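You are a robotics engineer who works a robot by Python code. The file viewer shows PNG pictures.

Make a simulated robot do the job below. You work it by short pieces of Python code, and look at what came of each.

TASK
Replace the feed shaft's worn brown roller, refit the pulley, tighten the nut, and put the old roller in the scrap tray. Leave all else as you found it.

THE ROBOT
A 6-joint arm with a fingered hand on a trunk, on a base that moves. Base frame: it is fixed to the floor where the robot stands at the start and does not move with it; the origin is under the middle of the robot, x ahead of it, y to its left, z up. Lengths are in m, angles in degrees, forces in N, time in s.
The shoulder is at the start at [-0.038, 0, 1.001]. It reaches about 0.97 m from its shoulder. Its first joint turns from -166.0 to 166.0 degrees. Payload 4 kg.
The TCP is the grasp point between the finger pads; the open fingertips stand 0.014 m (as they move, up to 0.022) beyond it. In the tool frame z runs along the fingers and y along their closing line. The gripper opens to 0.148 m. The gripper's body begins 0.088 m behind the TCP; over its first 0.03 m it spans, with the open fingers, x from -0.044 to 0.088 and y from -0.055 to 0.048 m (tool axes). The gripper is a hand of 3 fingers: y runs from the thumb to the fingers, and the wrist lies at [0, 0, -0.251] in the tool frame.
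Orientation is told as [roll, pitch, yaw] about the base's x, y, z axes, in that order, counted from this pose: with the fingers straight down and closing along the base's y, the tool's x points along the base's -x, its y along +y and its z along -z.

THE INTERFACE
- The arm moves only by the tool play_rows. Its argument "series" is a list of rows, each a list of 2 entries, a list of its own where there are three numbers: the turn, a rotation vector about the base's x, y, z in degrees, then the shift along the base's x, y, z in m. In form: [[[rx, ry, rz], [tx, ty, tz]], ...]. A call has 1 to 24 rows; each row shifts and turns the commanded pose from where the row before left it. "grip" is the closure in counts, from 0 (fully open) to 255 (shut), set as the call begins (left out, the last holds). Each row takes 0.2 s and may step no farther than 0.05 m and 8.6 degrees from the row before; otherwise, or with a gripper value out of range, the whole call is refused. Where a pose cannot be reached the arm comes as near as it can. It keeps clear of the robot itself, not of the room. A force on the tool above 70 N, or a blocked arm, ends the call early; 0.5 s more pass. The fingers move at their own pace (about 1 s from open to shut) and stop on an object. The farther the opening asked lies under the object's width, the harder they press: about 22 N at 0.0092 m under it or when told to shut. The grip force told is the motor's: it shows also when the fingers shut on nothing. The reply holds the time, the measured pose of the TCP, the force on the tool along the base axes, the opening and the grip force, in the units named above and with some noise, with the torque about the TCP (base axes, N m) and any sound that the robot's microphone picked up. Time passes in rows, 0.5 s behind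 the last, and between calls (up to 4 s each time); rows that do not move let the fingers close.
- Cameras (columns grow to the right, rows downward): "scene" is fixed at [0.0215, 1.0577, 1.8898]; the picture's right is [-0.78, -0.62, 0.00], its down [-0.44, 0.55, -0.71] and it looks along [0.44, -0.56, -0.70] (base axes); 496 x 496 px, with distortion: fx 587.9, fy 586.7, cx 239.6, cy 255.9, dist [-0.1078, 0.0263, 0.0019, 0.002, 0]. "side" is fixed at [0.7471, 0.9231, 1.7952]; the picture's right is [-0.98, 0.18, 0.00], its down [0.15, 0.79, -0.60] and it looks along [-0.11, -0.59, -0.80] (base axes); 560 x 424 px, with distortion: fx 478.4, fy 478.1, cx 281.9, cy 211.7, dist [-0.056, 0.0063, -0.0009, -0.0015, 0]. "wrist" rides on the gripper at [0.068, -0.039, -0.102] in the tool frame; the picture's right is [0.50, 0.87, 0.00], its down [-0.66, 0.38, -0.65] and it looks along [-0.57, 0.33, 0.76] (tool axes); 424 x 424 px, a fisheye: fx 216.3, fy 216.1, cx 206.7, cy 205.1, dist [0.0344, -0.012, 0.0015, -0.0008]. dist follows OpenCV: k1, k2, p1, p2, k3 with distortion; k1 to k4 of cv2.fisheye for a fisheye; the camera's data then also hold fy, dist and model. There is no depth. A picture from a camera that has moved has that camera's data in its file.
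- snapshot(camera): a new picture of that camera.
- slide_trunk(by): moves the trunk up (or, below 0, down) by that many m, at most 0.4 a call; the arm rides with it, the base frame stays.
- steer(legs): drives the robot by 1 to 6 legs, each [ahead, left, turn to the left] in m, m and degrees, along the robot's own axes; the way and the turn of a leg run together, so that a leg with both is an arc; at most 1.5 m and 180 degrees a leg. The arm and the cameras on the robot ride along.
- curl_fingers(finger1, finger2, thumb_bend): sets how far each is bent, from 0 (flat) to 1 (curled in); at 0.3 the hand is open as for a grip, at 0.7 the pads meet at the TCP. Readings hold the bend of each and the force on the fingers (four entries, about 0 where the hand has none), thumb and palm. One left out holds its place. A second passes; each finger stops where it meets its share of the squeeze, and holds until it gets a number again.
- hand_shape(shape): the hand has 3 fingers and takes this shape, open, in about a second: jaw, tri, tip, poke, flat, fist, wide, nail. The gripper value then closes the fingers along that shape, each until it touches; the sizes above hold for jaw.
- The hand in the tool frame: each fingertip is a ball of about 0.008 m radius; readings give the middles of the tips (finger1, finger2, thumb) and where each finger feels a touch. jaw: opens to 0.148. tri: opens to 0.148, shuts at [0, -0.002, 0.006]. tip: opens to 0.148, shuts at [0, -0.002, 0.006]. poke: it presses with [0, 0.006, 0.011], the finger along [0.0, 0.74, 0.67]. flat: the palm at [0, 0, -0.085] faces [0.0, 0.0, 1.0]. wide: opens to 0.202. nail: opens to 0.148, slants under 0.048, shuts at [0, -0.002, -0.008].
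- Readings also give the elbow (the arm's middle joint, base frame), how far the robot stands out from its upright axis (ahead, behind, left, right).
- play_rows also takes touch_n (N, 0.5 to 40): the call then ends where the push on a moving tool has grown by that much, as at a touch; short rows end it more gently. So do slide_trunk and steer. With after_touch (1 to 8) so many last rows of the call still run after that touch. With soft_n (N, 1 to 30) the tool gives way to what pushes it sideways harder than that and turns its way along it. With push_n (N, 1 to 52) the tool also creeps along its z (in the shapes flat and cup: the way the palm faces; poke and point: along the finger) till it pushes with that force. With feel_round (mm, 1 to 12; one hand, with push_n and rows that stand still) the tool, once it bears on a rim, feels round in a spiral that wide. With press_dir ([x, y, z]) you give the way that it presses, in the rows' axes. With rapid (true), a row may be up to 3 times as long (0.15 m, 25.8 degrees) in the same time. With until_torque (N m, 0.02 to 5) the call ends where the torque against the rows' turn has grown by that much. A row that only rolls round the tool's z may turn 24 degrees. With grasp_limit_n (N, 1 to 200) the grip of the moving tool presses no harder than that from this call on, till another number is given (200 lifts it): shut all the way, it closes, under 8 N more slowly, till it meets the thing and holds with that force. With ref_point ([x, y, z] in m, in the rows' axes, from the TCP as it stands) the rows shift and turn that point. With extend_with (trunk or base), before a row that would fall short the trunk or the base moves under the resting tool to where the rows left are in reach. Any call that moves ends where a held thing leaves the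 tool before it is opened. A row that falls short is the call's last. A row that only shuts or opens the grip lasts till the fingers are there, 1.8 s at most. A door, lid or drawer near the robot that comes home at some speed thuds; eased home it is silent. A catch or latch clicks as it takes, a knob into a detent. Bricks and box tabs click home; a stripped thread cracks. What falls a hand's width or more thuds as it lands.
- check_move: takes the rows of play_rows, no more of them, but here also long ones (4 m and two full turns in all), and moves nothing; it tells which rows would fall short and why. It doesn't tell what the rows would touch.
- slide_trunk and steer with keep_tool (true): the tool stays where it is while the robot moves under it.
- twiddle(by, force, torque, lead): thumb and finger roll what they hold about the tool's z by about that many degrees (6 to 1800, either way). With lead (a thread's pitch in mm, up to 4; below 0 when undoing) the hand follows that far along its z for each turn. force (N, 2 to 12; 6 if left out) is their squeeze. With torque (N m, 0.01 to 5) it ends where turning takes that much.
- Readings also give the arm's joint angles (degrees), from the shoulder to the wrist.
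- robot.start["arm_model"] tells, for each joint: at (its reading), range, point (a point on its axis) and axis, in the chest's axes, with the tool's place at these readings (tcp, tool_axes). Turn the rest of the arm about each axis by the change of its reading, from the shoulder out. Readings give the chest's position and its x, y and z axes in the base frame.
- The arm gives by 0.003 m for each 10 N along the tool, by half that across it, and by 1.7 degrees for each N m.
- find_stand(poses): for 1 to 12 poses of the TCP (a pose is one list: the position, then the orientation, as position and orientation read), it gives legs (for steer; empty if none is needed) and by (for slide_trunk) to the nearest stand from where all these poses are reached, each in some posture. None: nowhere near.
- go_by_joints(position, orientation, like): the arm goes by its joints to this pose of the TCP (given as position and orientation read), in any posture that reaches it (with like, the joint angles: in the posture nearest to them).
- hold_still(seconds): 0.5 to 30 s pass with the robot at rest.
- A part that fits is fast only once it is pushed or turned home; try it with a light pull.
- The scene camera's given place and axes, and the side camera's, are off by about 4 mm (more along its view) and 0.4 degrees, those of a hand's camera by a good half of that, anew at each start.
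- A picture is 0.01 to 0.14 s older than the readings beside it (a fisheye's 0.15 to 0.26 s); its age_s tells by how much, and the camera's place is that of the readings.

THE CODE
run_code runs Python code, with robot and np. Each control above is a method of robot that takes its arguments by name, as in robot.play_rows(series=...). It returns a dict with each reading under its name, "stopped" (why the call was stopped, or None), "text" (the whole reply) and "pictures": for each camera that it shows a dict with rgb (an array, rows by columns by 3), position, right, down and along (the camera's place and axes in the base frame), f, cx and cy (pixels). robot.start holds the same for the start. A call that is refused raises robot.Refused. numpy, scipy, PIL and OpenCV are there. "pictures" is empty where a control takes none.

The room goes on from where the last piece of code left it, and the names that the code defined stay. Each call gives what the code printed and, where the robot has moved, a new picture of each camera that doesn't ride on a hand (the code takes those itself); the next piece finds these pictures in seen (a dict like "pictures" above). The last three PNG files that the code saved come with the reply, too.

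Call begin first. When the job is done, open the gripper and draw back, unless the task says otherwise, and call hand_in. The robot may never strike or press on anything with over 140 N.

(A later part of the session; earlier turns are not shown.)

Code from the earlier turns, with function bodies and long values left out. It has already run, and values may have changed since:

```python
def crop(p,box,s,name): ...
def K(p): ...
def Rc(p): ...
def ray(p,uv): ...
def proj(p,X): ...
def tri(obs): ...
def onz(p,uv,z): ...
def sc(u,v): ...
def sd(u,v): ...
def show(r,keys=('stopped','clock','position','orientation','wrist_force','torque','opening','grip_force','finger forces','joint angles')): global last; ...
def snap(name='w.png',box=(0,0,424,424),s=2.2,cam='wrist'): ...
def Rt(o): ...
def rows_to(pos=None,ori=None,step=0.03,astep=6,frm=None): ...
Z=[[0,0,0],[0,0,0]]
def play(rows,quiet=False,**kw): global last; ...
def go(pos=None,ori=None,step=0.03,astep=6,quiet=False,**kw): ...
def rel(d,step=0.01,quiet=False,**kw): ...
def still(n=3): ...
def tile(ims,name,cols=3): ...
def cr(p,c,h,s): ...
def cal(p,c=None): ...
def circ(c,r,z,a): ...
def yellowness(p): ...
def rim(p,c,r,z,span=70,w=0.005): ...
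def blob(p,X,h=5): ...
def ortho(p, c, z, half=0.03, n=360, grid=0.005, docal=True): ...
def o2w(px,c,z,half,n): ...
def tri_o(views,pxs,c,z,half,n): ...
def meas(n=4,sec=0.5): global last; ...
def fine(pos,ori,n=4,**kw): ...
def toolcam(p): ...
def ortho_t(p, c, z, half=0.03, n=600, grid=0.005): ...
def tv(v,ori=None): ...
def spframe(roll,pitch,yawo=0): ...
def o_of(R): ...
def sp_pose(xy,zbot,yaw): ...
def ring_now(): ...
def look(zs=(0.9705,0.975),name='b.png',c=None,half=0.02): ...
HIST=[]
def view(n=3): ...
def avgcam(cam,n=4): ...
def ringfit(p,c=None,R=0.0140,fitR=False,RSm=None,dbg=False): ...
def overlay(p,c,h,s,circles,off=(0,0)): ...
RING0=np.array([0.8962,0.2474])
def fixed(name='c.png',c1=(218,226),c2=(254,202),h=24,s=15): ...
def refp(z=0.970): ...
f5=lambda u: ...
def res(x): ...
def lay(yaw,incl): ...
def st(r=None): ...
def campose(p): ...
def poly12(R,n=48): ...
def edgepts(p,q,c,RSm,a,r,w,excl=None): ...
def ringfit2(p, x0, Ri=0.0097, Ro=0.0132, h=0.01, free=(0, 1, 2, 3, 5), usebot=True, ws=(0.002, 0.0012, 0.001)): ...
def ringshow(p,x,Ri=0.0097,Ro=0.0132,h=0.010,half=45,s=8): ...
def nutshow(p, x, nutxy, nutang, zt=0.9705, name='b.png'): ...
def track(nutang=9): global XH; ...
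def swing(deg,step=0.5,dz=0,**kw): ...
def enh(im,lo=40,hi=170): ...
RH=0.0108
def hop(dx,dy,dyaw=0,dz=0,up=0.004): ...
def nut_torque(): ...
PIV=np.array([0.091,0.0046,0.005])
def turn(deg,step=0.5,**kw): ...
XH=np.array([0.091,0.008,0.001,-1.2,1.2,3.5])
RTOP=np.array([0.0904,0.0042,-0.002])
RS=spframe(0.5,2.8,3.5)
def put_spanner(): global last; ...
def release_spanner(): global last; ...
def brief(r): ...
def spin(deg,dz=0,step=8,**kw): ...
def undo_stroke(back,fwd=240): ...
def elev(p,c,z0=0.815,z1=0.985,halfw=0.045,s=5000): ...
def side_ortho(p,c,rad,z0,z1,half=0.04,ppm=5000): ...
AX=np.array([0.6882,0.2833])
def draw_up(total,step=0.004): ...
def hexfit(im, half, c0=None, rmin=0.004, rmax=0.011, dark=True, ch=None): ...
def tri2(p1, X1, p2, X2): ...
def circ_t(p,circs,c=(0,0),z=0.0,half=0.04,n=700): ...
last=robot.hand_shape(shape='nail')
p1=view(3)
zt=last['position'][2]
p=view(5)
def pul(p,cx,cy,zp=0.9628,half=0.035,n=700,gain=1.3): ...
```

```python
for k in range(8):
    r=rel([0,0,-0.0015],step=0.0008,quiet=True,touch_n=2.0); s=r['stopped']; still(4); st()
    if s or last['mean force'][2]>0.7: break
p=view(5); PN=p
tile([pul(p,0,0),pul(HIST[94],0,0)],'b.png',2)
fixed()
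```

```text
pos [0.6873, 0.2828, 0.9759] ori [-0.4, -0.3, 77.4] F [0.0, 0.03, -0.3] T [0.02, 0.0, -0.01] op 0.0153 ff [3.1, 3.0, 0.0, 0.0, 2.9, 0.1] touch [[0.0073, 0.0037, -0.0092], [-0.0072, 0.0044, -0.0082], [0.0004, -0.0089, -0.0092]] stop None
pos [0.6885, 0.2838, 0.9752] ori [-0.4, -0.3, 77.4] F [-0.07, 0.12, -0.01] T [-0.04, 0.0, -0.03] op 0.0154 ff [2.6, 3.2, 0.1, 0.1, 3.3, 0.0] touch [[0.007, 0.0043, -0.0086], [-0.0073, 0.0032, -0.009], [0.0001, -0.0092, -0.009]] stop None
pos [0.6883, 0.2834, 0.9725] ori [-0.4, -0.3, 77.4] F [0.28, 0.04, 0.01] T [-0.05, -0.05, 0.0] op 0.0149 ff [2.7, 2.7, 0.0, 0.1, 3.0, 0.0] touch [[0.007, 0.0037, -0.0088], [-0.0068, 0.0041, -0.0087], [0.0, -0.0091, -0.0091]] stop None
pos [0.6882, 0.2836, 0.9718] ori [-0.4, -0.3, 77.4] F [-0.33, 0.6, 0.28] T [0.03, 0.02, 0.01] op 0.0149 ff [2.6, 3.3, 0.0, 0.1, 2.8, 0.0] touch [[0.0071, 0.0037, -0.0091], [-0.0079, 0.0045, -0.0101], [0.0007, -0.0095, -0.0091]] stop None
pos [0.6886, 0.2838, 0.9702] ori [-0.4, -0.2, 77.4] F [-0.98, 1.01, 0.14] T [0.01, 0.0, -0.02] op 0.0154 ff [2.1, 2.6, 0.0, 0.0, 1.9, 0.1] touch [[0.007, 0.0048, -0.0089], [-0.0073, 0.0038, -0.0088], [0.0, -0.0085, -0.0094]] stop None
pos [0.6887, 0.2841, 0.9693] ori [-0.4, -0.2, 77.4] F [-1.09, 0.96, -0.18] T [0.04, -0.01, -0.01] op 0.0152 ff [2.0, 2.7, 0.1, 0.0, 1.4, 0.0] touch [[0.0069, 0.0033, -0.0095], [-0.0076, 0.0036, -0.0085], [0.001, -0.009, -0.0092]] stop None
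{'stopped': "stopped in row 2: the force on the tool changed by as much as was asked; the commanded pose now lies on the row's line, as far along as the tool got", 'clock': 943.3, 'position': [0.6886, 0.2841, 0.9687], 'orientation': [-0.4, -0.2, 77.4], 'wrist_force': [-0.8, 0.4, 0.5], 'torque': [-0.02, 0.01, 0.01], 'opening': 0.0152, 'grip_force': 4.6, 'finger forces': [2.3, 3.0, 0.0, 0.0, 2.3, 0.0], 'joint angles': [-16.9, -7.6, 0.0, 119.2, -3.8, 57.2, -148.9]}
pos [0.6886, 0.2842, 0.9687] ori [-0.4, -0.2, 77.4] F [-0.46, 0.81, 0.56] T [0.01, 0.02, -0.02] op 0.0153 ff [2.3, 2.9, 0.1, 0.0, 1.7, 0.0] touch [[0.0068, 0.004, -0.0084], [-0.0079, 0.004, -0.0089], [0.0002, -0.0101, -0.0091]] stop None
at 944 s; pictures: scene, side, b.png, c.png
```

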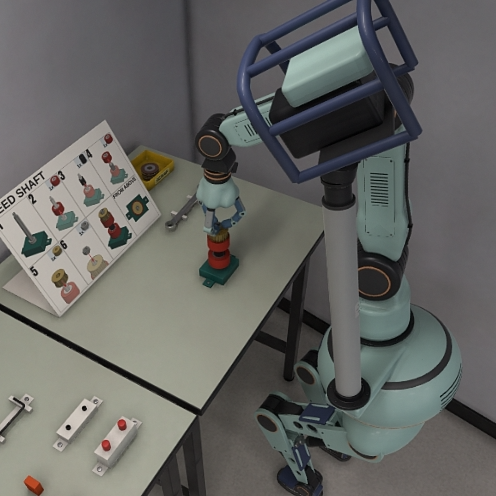

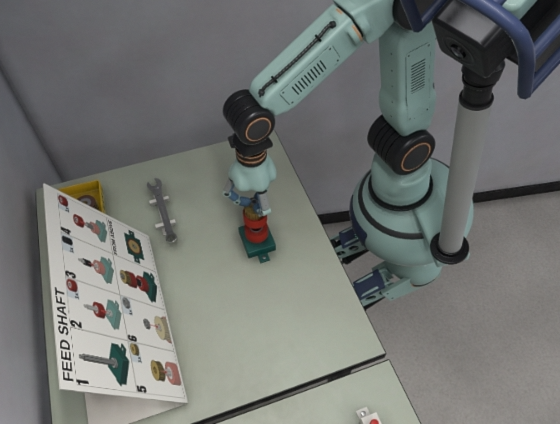

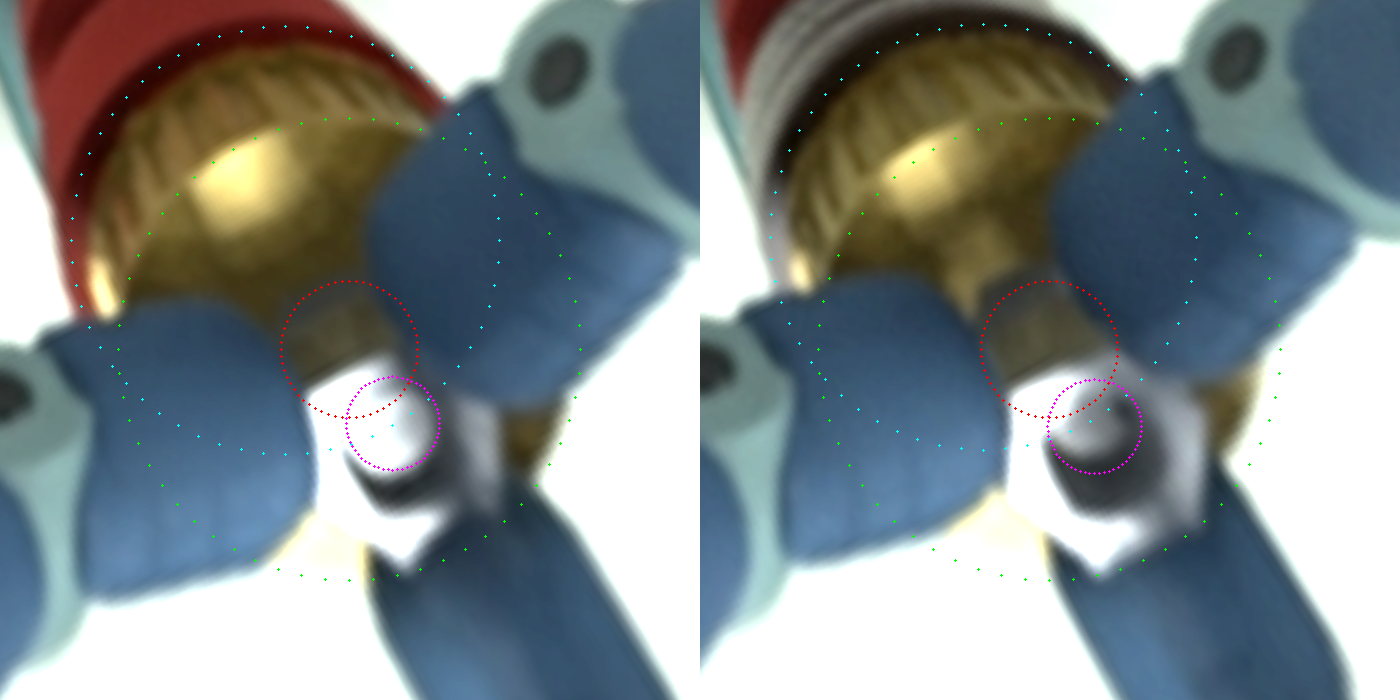

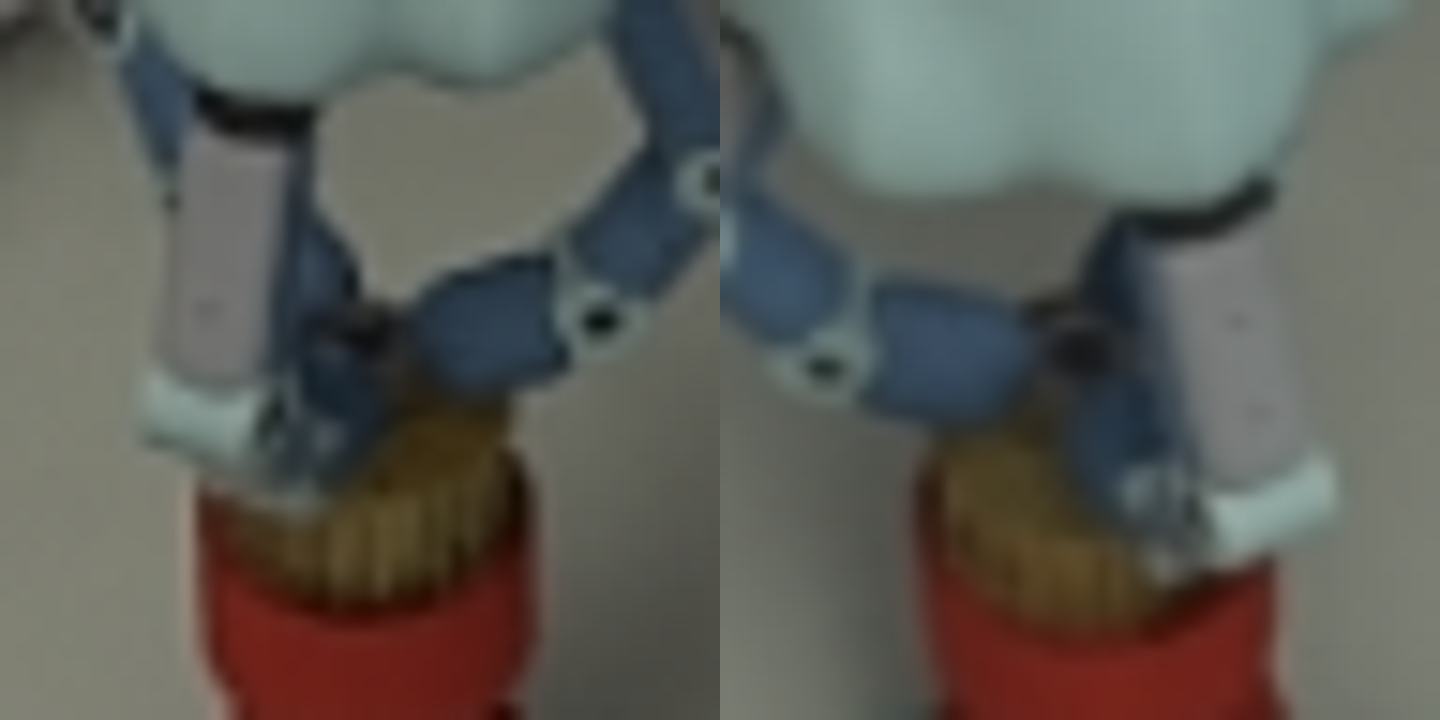

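```python
r=rel([-0.0003,0.0003,-0.0004],step=0.001,quiet=True); still(3); st()
for k in range(5):
    F=np.array(last['mean force']); dz=-0.00025+np.clip((F[2]-1.0)*0.0002,-0.0003,0.0004)
    n=8; r=play([[[0,0,-60/n],[F[0]*0.00015/n,F[1]*0.00015/n,dz/n]]]*n,quiet=True); s=r['stopped']; still(4); st()
    if s or abs(last['torque'][2])>0.12: break
p=view(5); PN=p
pul(p,0,0).save('b.png')
fixed()
```

```text
pos [0.6878, 0.284, 0.9671] ori [-0.4, -0.2, 77.4] F [-0.66, 0.66, 0.45] T [-0.03, 0.0, -0.01] op 0.0154 ff [2.1, 2.8, 0.1, 0.1, 1.8, 0.0] touch [[0.0068, 0.0039, -0.0093], [-0.0075, 0.0042, -0.0084], [-0.0005, -0.0087, -0.0091]] stop None
pos [0.6883, 0.2843, 0.9676] ori [-0.3, -0.2, 17.7] F [0.29, 0.16, 1.66] T [0.0, 0.0, 0.04] op 0.0163 ff [2.8, 3.3, 0.1, 0.0, 2.7, 0.0] touch [[0.0067, 0.0035, -0.0091], [-0.0079, 0.0038, -0.0097], [0.0001, -0.0091, -0.009]] stop None
pos [0.6891, 0.2841, 0.9675] ori [-0.1, -0.2, -42.2] F [1.51, 1.21, 0.4] T [-0.01, 0.02, 0.02] op 0.0154 ff [2.3, 3.3, 0.0, 0.0, 1.6, 0.0] touch [[0.0075, 0.004, -0.0091], [-0.0078, 0.0042, -0.0097], [0.0003, -0.0076, -0.0081]] stop None
pos [0.6885, 0.284, 0.9673] ori [-0.5, -0.1, -102.6] F [0.57, -0.1, -0.33] T [0.02, 0.01, 0.04] op 0.0157 ff [2.4, 3.2, 0.0, 0.0, 2.3, 0.0] touch [[0.0073, 0.0039, -0.0092], [-0.0074, 0.0027, -0.0084], [0.0008, -0.0081, -0.0094]] stop None
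pos [0.6874, 0.2819, 0.9662] ori [-0.2, -0.1, -162.2] F [0.09, -0.54, 1.13] T [-0.01, -0.02, -0.01] op 0.0164 ff [2.1, 2.3, 0.0, 0.0, 1.6, 0.1] touch [[0.0074, 0.0048, -0.0098], [-0.0086, 0.004, -0.0091], [-0.0002, -0.0087, -0.0083]] stop None
pos [0.6871, 0.2819, 0.9664] ori [-0.4, -0.1, 137.8] F [0.02, 0.02, -0.12] T [0.03, -0.03, 0.01] op 0.0157 ff [2.6, 3.3, 0.0, 0.0, 2.5, 0.0] touch [[0.0068, 0.0054, -0.0089], [-0.0082, 0.003, -0.0087], [0.0006, -0.009, -0.0088]] stop None
at 960 s; pictures: scene, side, b.png, c.png
```

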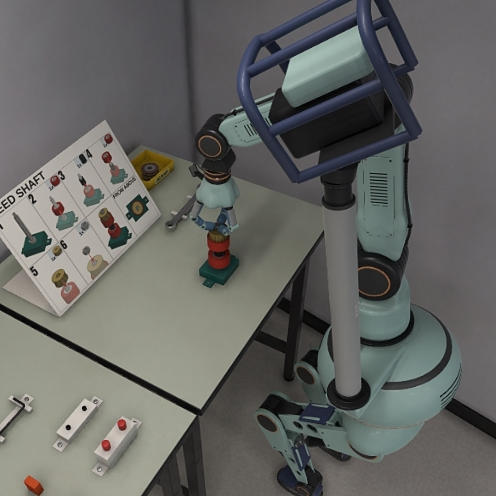

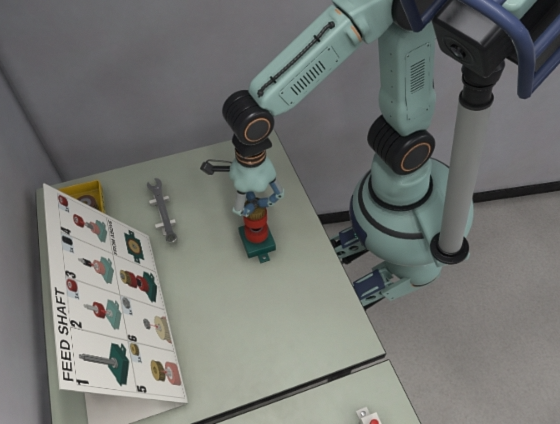

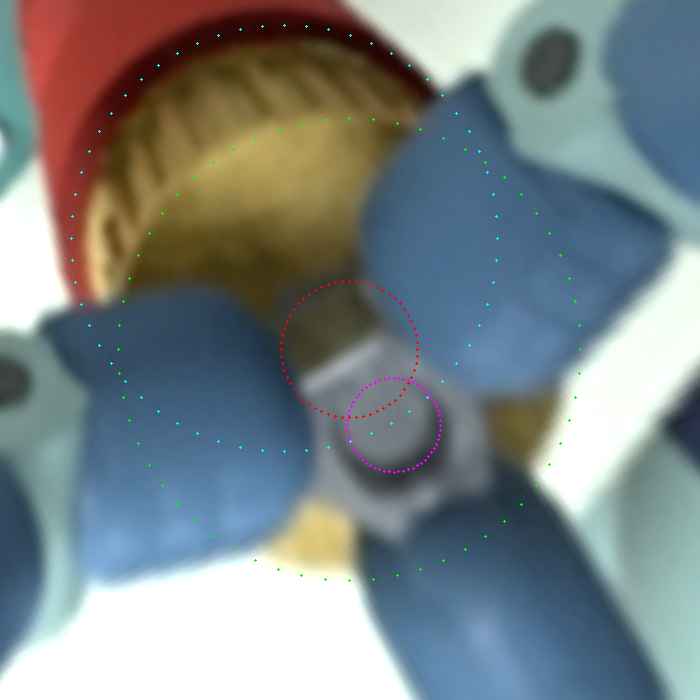

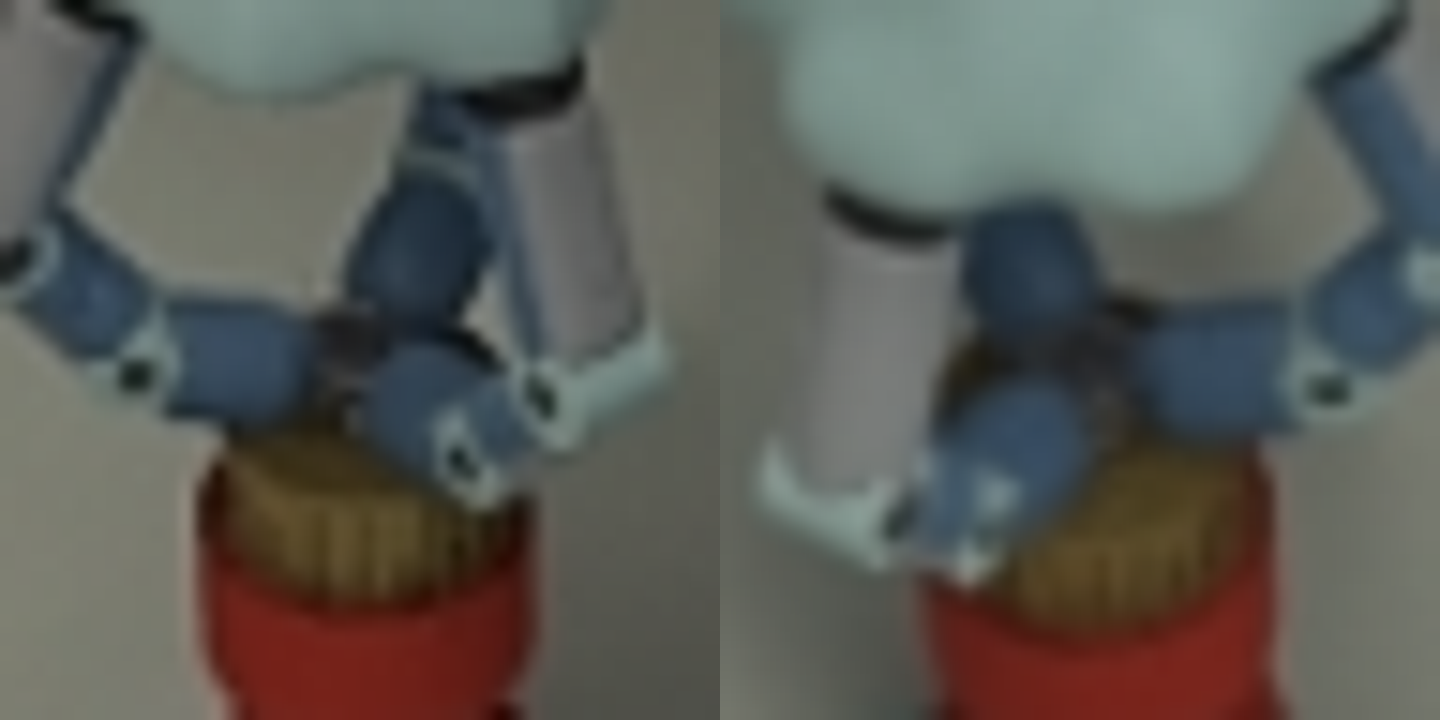

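```python
TURNED=300
def do_stroke(z=0.9645,lim=6,chunk=60,total=300,tmax=0.10):
    global TURNED
    play([Z]*3,grip=210,quiet=True)
    yaw=last['orientation'][2]; yaw=yaw-360 if yaw>105 else yaw
    back=60*int((100-yaw)//60); back=min(back,300)
    spin(back,step=15)
    go([0.688,0.2832,z],[0,0,yaw+back],step=0.002,quiet=True); still(2); st()
    p=view(3)
    play([Z]*8,grip=255,grasp_limit_n=lim,quiet=True); still(3); st()
    for k in range(int(total/chunk)):
        F=np.array(last['mean force']); n=int(np.ceil(chunk/7.5))
        r=play([[[0,0,-chunk/n],[F[0]*0.00015/n,F[1]*0.00015/n,0]]]*n,quiet=True); s=r['stopped']; still(4); TURNED+=chunk
        print(TURNED,last['position'],last['orientation'][2],last['mean force'],last['torque'],last['opening'],last['finger forces'])
        if s or abs(last['torque'][2])>tmax: return p,True
    return p,False
p1,t=do_stroke()
if not t: p2,t=do_stroke(z=0.9642)
p=view(4)
tile([pul(p1,0,0,n=500,half=0.03),pul(p2,0,0,n=500,half=0.03),pul(p,0,0,n=500,half=0.03)],'b.png',3)
```

```text
pos [0.6869, 0.2853, 0.9646] ori [0.0, 0.1, 77.5] F [0.21, 0.34, 0.09] T [0.01, 0.0, -0.01] op 0.0252 ff [0.0, 0.1, 0.0, 0.0, 0.1, 0.0] touch None stop None
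pos [0.6867, 0.2852, 0.9642] ori [0.0, 0.0, 77.5] F [-0.8, -0.61, -0.12] T [-0.02, -0.01, -0.02] op 0.0137 ff [4.2, 3.1, 0.1, 0.0, 3.4, 0.0] touch [[0.0075, 0.0054, -0.0078], [-0.0065, 0.0033, -0.0085], [-0.0003, -0.0089, -0.0078]] stop None
360 [0.6877, 0.2857, 0.9645] 17.5 [0.82, -1.76, 0.23] [0.0, 0.04, 0.02] 0.0139 [4.4, 3.4, 0.0, 0.0, 5.7, 0.0]
420 [0.6879, 0.2854, 0.9646] -42.6 [2.18, -3.18, 0.01] [0.07, 0.0, 0.04] 0.0136 [3.2, 4.7, 0.1, 0.0, 4.9, 0.1]
480 [0.6876, 0.2833, 0.9635] -102.5 [1.01, -2.09, 0.09] [0.02, 0.04, 0.03] 0.013 [4.3, 5.6, 0.0, 0.1, 4.6, 0.0]
540 [0.6873, 0.2831, 0.9637] -162.2 [-0.88, -0.01, 0.15] [0.01, -0.01, 0.0] 0.0135 [3.1, 3.8, 0.0, 0.0, 4.0, 0.0]
600 [0.6872, 0.2835, 0.9639] 137.5 [-0.57, -0.3, 0.01] [-0.01, -0.02, 0.02] 0.0133 [3.3, 3.8, 0.0, 0.1, 2.9, 0.0]
pos [0.6869, 0.2827, 0.9643] ori [0.0, -0.2, 77.6] F [-0.21, -0.02, 0.34] T [0.0, -0.02, -0.01] op 0.0262 ff [0.0, 0.1, 0.1, 0.0, 0.1, 0.1] touch None stop None
pos [0.6896, 0.2822, 0.9617] ori [0.0, -0.2, 77.6] F [-0.48, 0.6, -0.01] T [-0.02, 0.06, 0.0] op 0.0148 ff [2.7, 3.7, 0.1, 0.1, 2.9, 0.0] touch [[0.0059, 0.0035, -0.0093], [-0.0093, 0.0039, -0.0079], [0.0006, -0.0088, -0.0093]] stop None
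660 [0.6864, 0.2826, 0.9639] 17.6 [-0.86, 1.11, 0.11] [-0.02, -0.06, 0.05] 0.0137 [3.6, 3.9, 0.0, 0.1, 2.5, 0.0]
720 [0.6871, 0.2824, 0.963] -42.8 [-1.22, 3.44, 0.02] [-0.05, 0.01, 0.03] 0.0143 [6.1, 4.0, 0.0, 0.1, 3.2, 0.0]
780 [0.6879, 0.2851, 0.9637] -102.4 [1.53, 1.75, -0.06] [-0.01, 0.0, 0.04] 0.0137 [6.0, 4.3, 0.0, 0.0, 3.4, 0.1]
840 [0.6884, 0.2847, 0.9639] -162.7 [2.29, 2.01, 0.1] [-0.02, 0.04, 0.01] 0.014 [5.2, 3.1, 0.1, 0.0, 4.0, 0.0]
900 [0.688, 0.2838, 0.9635] 137.3 [1.4, -1.35, -0.02] [0.02, 0.01, 0.01] 0.0135 [5.9, 3.9, 0.0, 0.1, 4.4, 0.0]
at 1008 s; pictures: scene, side, b.png
```

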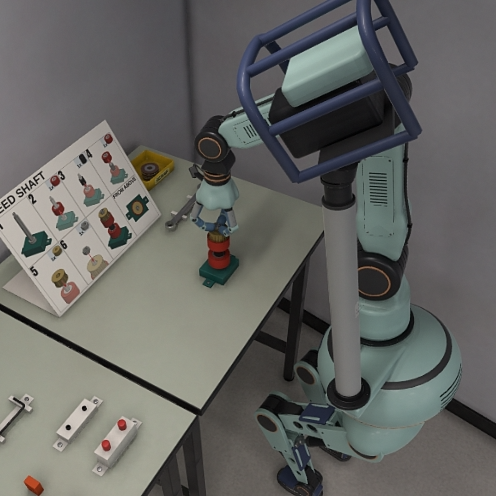

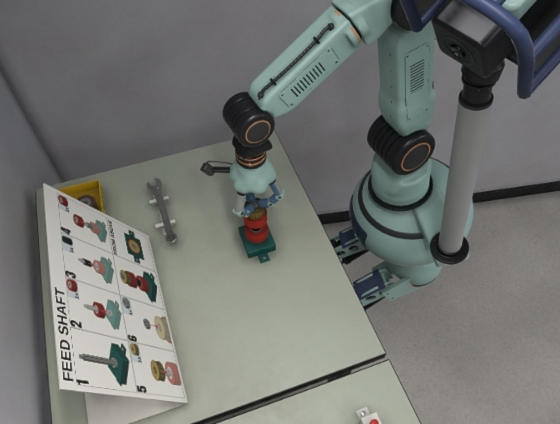

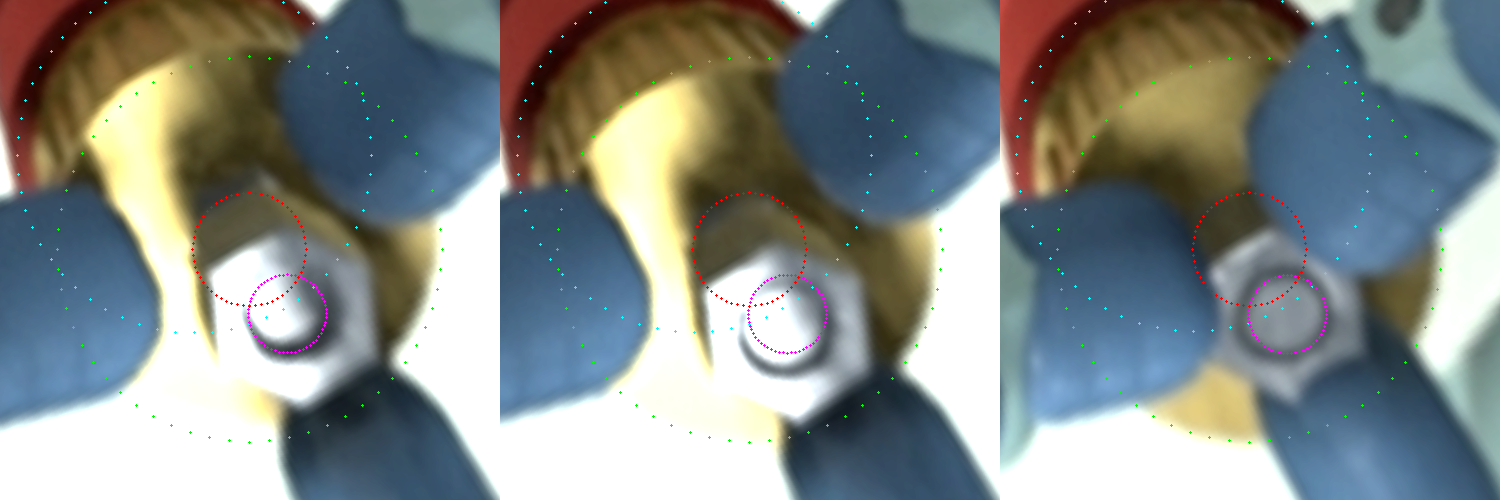

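```python
p1,t=do_stroke(z=0.9642,chunk=30,tmax=0.09)
p2=p1
if not t: p2,t=do_stroke(z=0.9640,chunk=20,tmax=0.09)
p=view(4)
tile([pul(p1,0,0,n=500,half=0.03),pul(p2,0,0,n=500,half=0.03),pul(p,0,0,n=500,half=0.03)],'b.png',3)
```

```text
pos [0.6883, 0.2836, 0.9644] ori [0.1, 0.2, 77.4] F [0.17, 0.23, 0.09] T [0.02, -0.02, -0.03] op 0.026 ff [0.0, 0.0, 0.0, 0.0, 0.0, 0.0] touch None stop None
pos [0.6869, 0.2838, 0.9627] ori [0.1, 0.2, 77.4] F [1.21, 0.69, -0.01] T [-0.02, 0.01, -0.02] op 0.0144 ff [3.6, 4.5, 0.1, 0.0, 3.9, 0.1] touch [[0.0057, 0.0056, -0.0091], [-0.0077, 0.0048, -0.0074], [0.0007, -0.0094, -0.0085]] stop None
930 [0.687, 0.2836, 0.9622] 47.4 [1.94, 1.74, -0.17] [-0.03, 0.0, 0.0] 0.0145 [3.4, 5.4, 0.0, 0.1, 4.1, 0.0]
960 [0.6871, 0.2839, 0.9627] 17.2 [-0.45, -0.05, 0.21] [0.0, 0.01, 0.01] 0.0143 [4.0, 4.4, 0.0, 0.0, 3.1, 0.0]
990 [0.687, 0.2838, 0.9628] -12.7 [-0.83, 0.58, 0.09] [0.01, -0.02, 0.03] 0.0145 [5.2, 4.3, 0.0, 0.0, 2.6, 0.0]
1020 [0.6872, 0.284, 0.964] -42.7 [-1.49, 1.85, -0.07] [-0.02, -0.02, 0.01] 0.0136 [5.5, 4.0, 0.0, 0.1, 2.8, 0.0]
1050 [0.6866, 0.2845, 0.964] -72.8 [1.13, 1.46, -0.06] [0.01, 0.02, 0.0] 0.0136 [5.4, 4.4, 0.1, 0.0, 2.1, 0.1]
1080 [0.6884, 0.2836, 0.9639] -102.6 [0.82, -0.12, -0.22] [0.05, 0.01, 0.02] 0.0146 [3.7, 3.2, 0.1, 0.0, 1.9, 0.0]
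1110 [0.6883, 0.283, 0.9637] -132.8 [2.31, 1.41, 0.06] [0.02, 0.07, 0.0] 0.0142 [5.4, 3.6, 0.0, 0.1, 2.8, 0.0]
1140 [0.6884, 0.2834, 0.9641] -162.8 [2.86, -1.29, 0.35] [-0.03, 0.02, 0.02] 0.0144 [5.7, 4.1, 0.0, 0.0, 2.0, 0.0]
1170 [0.688, 0.2844, 0.9642] 167.1 [1.06, -1.85, -0.15] [0.04, 0.02, -0.02] 0.0145 [5.4, 4.0, 0.0, 0.0, 2.6, 0.1]
1200 [0.6882, 0.2838, 0.9641] 137.1 [-0.14, -0.59, -0.28] [0.01, 0.02, 0.01] 0.0144 [3.7, 3.2, 0.0, 0.1, 2.5, 0.1]
pos [0.6863, 0.2838, 0.9645] ori [0.0, 0.2, 77.1] F [0.12, 0.05, -0.3] T [0.03, -0.01, 0.0] op 0.026 ff [0.0, 0.1, 0.0, 0.0, 0.0, 0.1] touch None stop None
pos [0.6862, 0.2839, 0.9644] ori [-0.1, 0.2, 77.1] F [-0.51, 0.71, -0.01] T [0.04, 0.02, -0.02] op 0.0145 ff [2.9, 3.5, 0.0, 0.0, 2.4, 0.1] touch [[0.006, 0.003, -0.0079], [-0.0069, 0.0039, -0.0081], [0.0016, -0.009, -0.0079]] stop None
1220 [0.688, 0.2821, 0.964] 57.1 [0.05, 0.21, 0.02] [0.0, 0.04, 0.02] 0.0135 [3.0, 3.4, 0.0, 0.0, 2.8, 0.1]
1240 [0.688, 0.2821, 0.9638] 37.2 [-1.01, 1.07, -0.11] [0.01, 0.0, 0.04] 0.0142 [3.7, 4.3, 0.0, 0.0, 2.0, 0.0]
1260 [0.6877, 0.2826, 0.9638] 17.3 [-0.51, 0.86, -0.21] [-0.01, -0.02, 0.01] 0.0142 [3.3, 3.6, 0.0, 0.0, 2.4, 0.1]
1280 [0.688, 0.2842, 0.9633] -2.7 [-0.59, 0.87, -0.09] [-0.04, 0.03, -0.01] 0.0144 [3.9, 3.8, 0.1, 0.1, 2.4, 0.1]
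1300 [0.6885, 0.284, 0.9638] -23.0 [-1.17, 2.59, -0.21] [-0.01, -0.03, 0.04] 0.0141 [5.2, 4.2, 0.0, 0.0, 2.6, 0.0]
1320 [0.6881, 0.2844, 0.9637] -43.0 [0.27, 1.19, 0.01] [-0.01, 0.02, -0.01] 0.0143 [3.9, 3.4, 0.0, 0.0, 1.9, 0.0]
1340 [0.687, 0.2846, 0.9628] -63.0 [0.84, 0.59, 0.07] [-0.03, 0.01, 0.0] 0.0142 [3.8, 3.4, 0.1, 0.0, 2.0, 0.0]
1360 [0.6869, 0.2845, 0.9627] -83.0 [1.7, 1.63, -0.15] [0.0, 0.01, -0.01] 0.0143 [5.7, 4.5, 0.0, 0.0, 2.6, 0.0]
1380 [0.6875, 0.2847, 0.9625] -102.8 [1.42, 0.11, -0.02] [0.01, 0.04, 0.02] 0.0147 [4.2, 3.5, 0.0, 0.0, 2.0, 0.0]
1400 [0.6895, 0.2845, 0.9634] -122.7 [0.94, 0.08, 0.06] [0.0, 0.01, 0.02] 0.0139 [3.7, 3.5, 0.1, 0.1, 2.9, 0.0]
1420 [0.6893, 0.2841, 0.963] -143.0 [1.99, 1.3, -0.04] [-0.04, -0.02, 0.05] 0.0144 [5.2, 3.9, 0.0, 0.0, 3.4, 0.0]
1440 [0.6889, 0.284, 0.9631] -162.6 [2.2, 0.22, 1.27] [-0.04, 0.04, 0.11] 0.0151 [6.1, 6.1, 0.0, 0.1, 4.6, 0.0]
at 1074 s; pictures: scene, side, b.png
```

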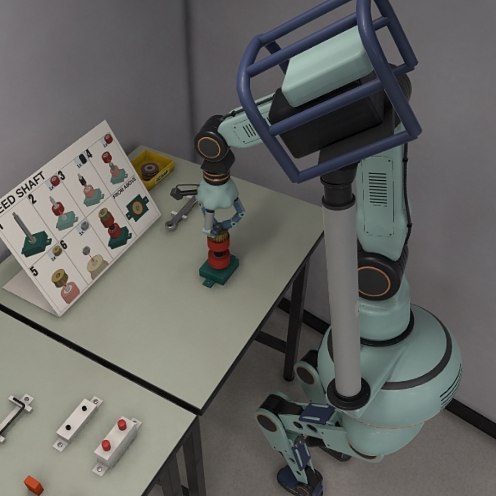

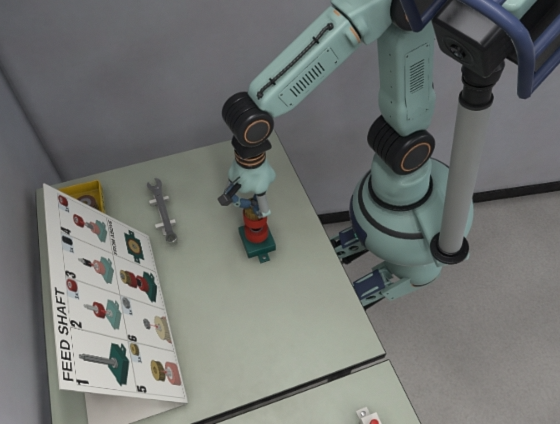

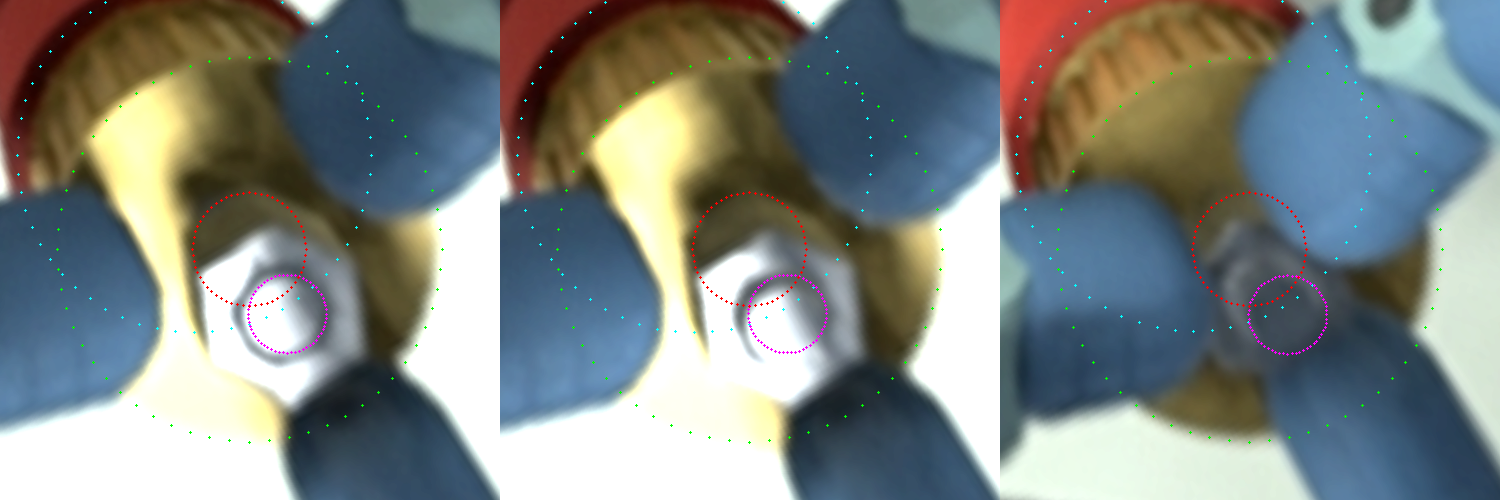

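```python
spin(8); play([Z]*4,grip=195,grasp_limit_n=200,quiet=True); st()
r=rel([0,0,0.035],step=0.007,quiet=True)
spin(134,step=12); st()
r=go([0.735,0.29,0.995],[0,0,-22],step=0.015,quiet=True); still(2); st()
p=view(5); PNT=p
r=go([0.688,0.283,0.99],[0,0,-22],step=0.015,quiet=True); still(2); st()
p2=view(5)
tile([ortho(p,AX,0.971,half=0.02,n=600,grid=0.005),ortho(p2,AX,0.971,half=0.02,n=600,grid=0.005)],'b.png',2)
print(RTOP,RS,RH,XH,PIV,RING0)
```

```text
pos [0.6891, 0.2844, 0.9633] ori [-0.2, 0.1, -155.3] F [0.18, -0.06, 0.23] T [-0.01, 0.01, -0.01] op 0.0342 ff [0.0, 0.0, 0.1, 0.1, 0.0, 0.1] touch None stop None
pos [0.6875, 0.2849, 0.9993] ori [-0.1, -0.2, -20.6] F [0.0, 0.7, 0.2] T [0.01, 0.0, 0.02] op 0.0342 ff [0.0, 0.1, 0.0, 0.0, 0.0, 0.0] touch None stop None
pos [0.7361, 0.2897, 0.9943] ori [0.2, 0.4, -22.3] F [-0.06, 0.59, -0.22] T [0.02, 0.02, -0.02] op 0.0342 ff [0.0, 0.1, 0.1, 0.1, 0.0, 0.0] touch None stop None
pos [0.6862, 0.2823, 0.9904] ori [-0.1, -0.1, -22.3] F [0.14, -0.43, -0.27] T [0.0, 0.02, 0.01] op 0.0342 ff [0.1, 0.1, 0.1, 0.1, 0.0, 0.0] touch None stop None
[ 0.0904  0.0042 -0.002 ] [[ 0.9969 -0.061   0.0488]
 [ 0.0607  0.9981  0.0087]
 [-0.0493 -0.0057  0.9988]] 0.0108 [ 0.0872  0.0106  0.0107 -1.2    -4.9928  3.5   ] [0.091  0.0046 0.005 ] [0.8962 0.2474]
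at 1085 s; pictures: scene, side, b.png
```

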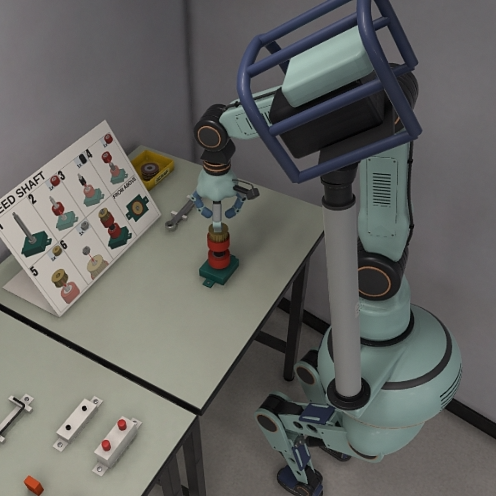

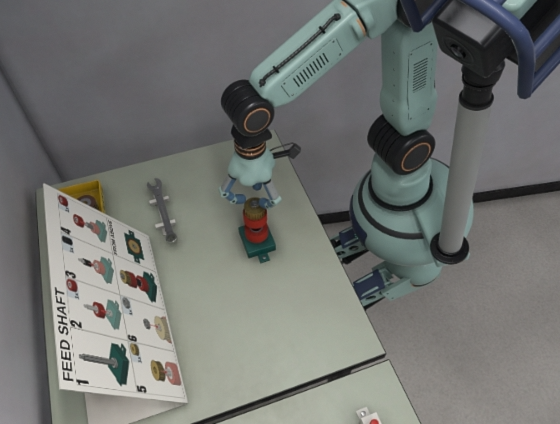

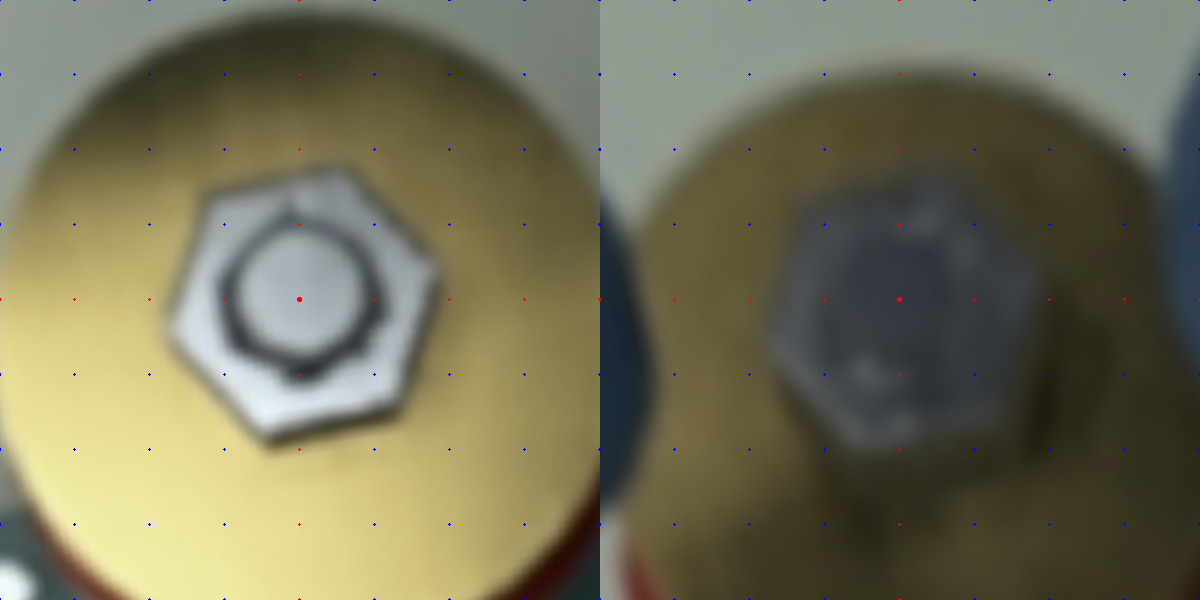

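```python
r=rel([0,0,0.025],step=0.01,quiet=True)
r=go([0.84,0.16,1.0],[0,0,-79.5],step=0.025,quiet=True)
last=robot.hand_shape(shape='jaw')
last=robot.curl_fingers(finger1=0.60,finger2=0.60,thumb_bend=0.55); st(); print(last['fingertips'])
r=go([0.9086,0.1555,0.885],[0,2,-79.5],step=0.02,quiet=True); still(2); st()
p=view(5); PSP=p
ortho(p,[0.905,0.17],0.838,0.11,880,0.01).save('a.png')
zt=last['position'][2]-0.839
ortho_t(p,(0.03,0),zt,half=0.09,n=900,grid=0.01).save('b.png')
for i,q in list(enumerate(HIST))[40:86]: print(i,q['tcp'],q['ori'])
```

```text
pos [0.8408, 0.1601, 1.0002] ori [-0.2, -0.1, -79.3] F [0.13, 0.29, 0.04] T [0.02, -0.01, -0.01] op 0.0539 ff [0.1, 0.0, 0.0, 0.0, 0.0, 0.1] touch None stop None
[[0.0286, 0.0167, 0.01], [-0.0304, 0.0172, 0.01], [-0.0002, -0.0451, 0.0091]]
pos [0.9081, 0.1552, 0.8851] ori [-0.1, 2.0, -79.3] F [0.07, -0.41, -0.04] T [-0.02, 0.01, 0.01] op 0.0397 ff [0.1, 0.0, 0.0, 0.0, 0.0, 0.0] touch None stop None
40 [0.6885 0.2834 1.0046] [ -0.2   0.1 -51.1]
41 [0.6887 0.2828 0.9779] [ -0.2   0.1 -51.1]
42 [0.6886 0.2829 0.978 ] [ -0.2   0.1 -51.1]
43 [0.6875 0.2822 0.9822] [  0.1   0.  -27.4]
44 [0.6873 0.2831 1.0062] [  0.2  -0.1 -27.3]
45 [0.9119 0.1585 0.8612] [  0.    2.  -85.6]
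46 [0.9144 0.1586 0.8418] [  0.    2.  -85.6]
47 [0.9139 0.1584 0.8405] [  0.    2.  -85.6]
48 [0.8404 0.1202 0.9492] [ -0.2   1.6 -82.9]
49 [0.6986 0.1922 0.9928] [  1.2  -0.6 -80.3]
50 [0.6989 0.1913 0.9885] [  1.2  -0.6 -79.8]
51 [0.6977 0.1922 0.9857] [  1.2  -0.6 -79.8]
52 [0.6982 0.1917 0.9842] [  1.3  -0.6 -79.9]
53 [0.6983 0.1904 0.9811] [  1.2  -0.5 -79.7]
54 [0.6987 0.1917 0.9816] [  0.9  -0.9 -79.9]
55 [0.6976 0.192  0.9828] [  1.2  -1.6 -80. ]
56 [0.7028 0.1932 0.9833] [  0.9  -1.5 -77.4]
57 [0.7082 0.193  0.9835] [  1.   -1.6 -75. ]
58 [0.6951 0.1925 0.9834] [  1.   -1.8 -82.4]
59 [0.6911 0.1919 0.9824] [  1.3  -1.9 -84.7]
60 [0.706  0.1929 0.9828] [  1.3  -1.9 -75. ]
61 [0.7115 0.1951 0.982 ] [  0.8  -1.6 -71.5]
62 [0.7172 0.1951 0.9827] [  0.9  -1.6 -68.1]
63 [0.722  0.1996 0.9821] [  1.2  -1.7 -64.3]
64 [0.7278 0.2014 0.9832] [  1.1  -1.6 -61. ]
65 [0.7329 0.2029 0.983 ] [  1.1  -1.8 -57.3]
66 [0.7365 0.2047 0.9828] [  1.   -1.5 -54. ]
67 [0.7414 0.2096 0.9829] [  1.   -1.7 -50.5]
68 [0.7444 0.2123 0.9831] [  0.9  -1.8 -47. ]
69 [0.7498 0.2177 0.9833] [  0.8  -2.  -43.4]
70 [0.754  0.2211 0.9832] [  0.9  -1.7 -39.8]
71 [0.7437 0.2105 0.9828] [  1.1  -1.6 -49.7]
72 [0.7436 0.2103 0.979 ] [  1.1  -1.6 -49.7]
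73 [0.7441 0.2108 0.9766] [  1.1  -1.6 -49.7]
74 [0.7438 0.2104 0.9748] [  1.1  -1.6 -49.7]
75 [0.7443 0.2106 0.9751] [  1.1  -1.6 -49.7]
76 [0.7539 0.2192 0.9745] [  0.8  -1.7 -40.1]
77 [0.7721 0.2491 0.9731] [  0.7  -2.  -20.2]
78 [0.7783 0.2664 0.975 ] [ 0.9 -1.6 -7.6]
79 [0.7783 0.2665 0.9779] [ 0.9 -1.6 -7.6]
80 [0.7784 0.2673 0.9797] [ 0.9 -1.6 -7.6]
81 [0.7778 0.2666 0.9822] [ 0.9 -1.6 -7.6]
82 [0.7778 0.2665 1.0107] [ 0.8 -1.7 -7.5]
83 [0.8405 0.1216 0.9491] [  1.1  -1.5 -79.6]
84 [0.9124 0.1558 0.841 ] [ -0.5  -3.1 -78.1]
85 [0.9137 0.1574 0.8635] [ -0.4  -3.2 -78.2]
at 1093 s; pictures: scene, side, a.png, b.png
```

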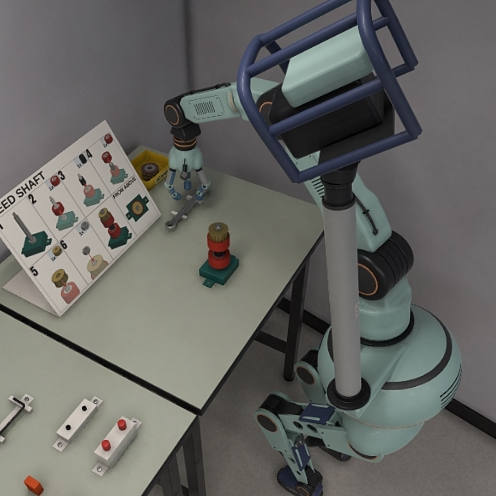

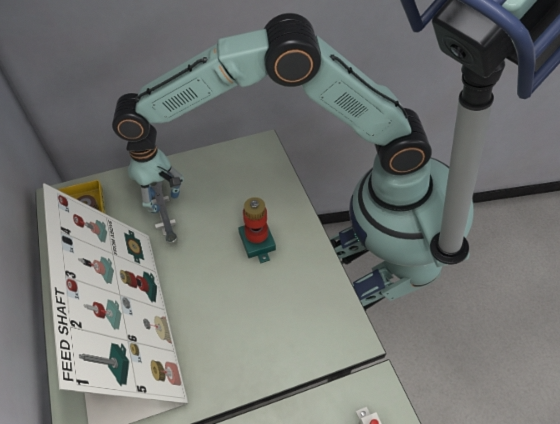

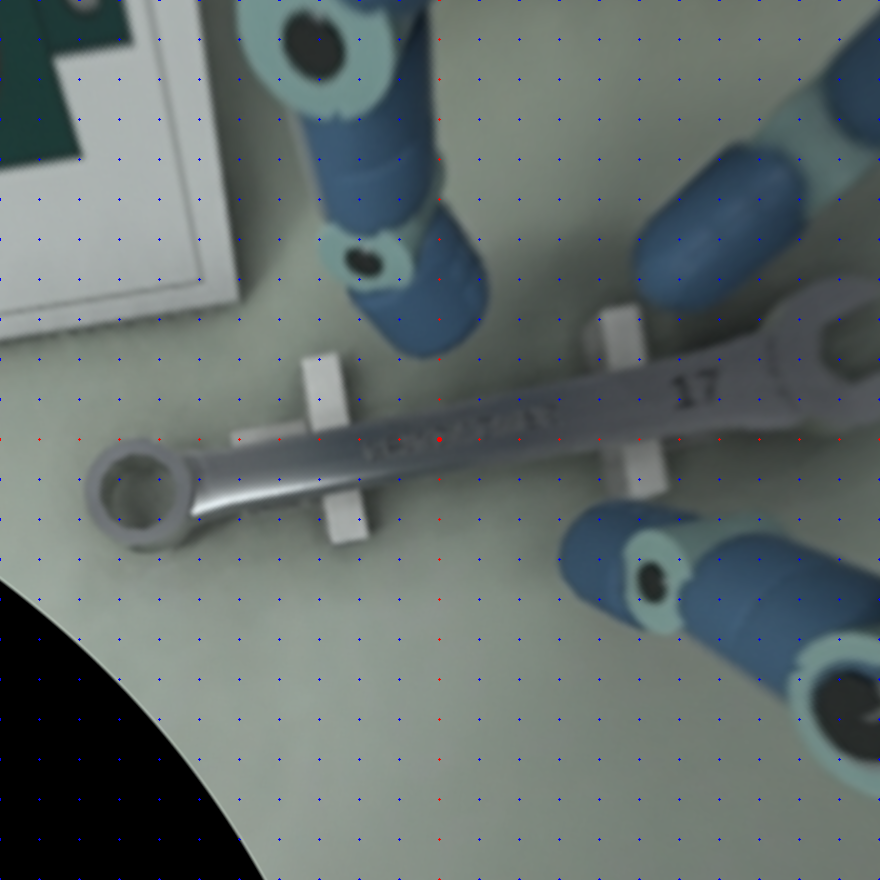

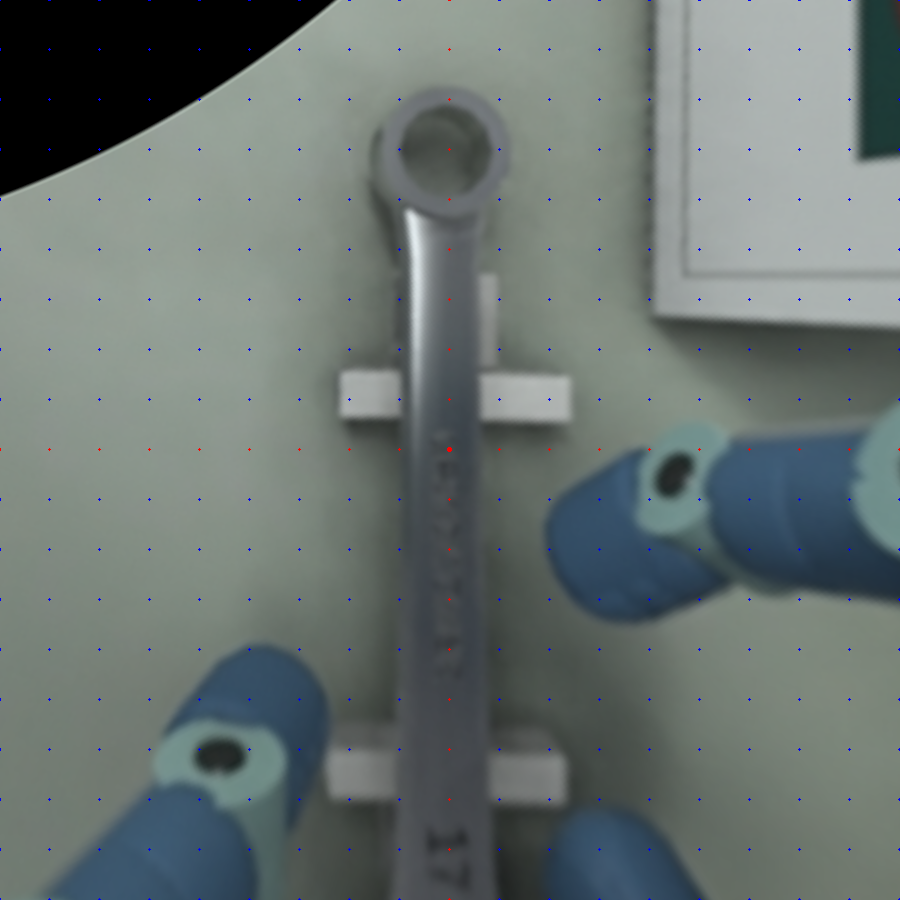

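```python
last=robot.curl_fingers(thumb_bend=0.57)
tgt=np.array([0.9081,0.1552,0])+tv([-0.0005,0.0027,0])*[1,1,0]
r=go([tgt[0],tgt[1],0.861],[0,2,-79.4],step=0.008,quiet=True); still(2); st(); print(last['fingertips'])
p=view(5)
tile([ortho_t(HIST[45],(0.03,0),0.022,half=0.08,n=700,grid=0.01),ortho_t(p,(0.03,0),0.022,half=0.08,n=700,grid=0.01)],'b.png',2)
tile([ortho_t(HIST[46],(0.03,0),0.003,half=0.08,n=700,grid=0.01),ortho_t(HIST[47],(0.03,0),0.003,half=0.08,n=700,grid=0.01)],'a.png',2)
```

```text
pos [0.9105, 0.1566, 0.8605] ori [0.2, 2.1, -79.8] F [-0.01, -0.26, 0.24] T [-0.01, -0.01, -0.01] op 0.0378 ff [0.1, 0.0, 0.0, 0.1, 0.0, 0.0] touch None stop None
[[0.0228, 0.0126, 0.0062], [-0.0229, 0.0132, 0.0063], [-0.0003, -0.0339, 0.0056]]
at 1095 s; pictures: scene, side, b.png, a.png
```

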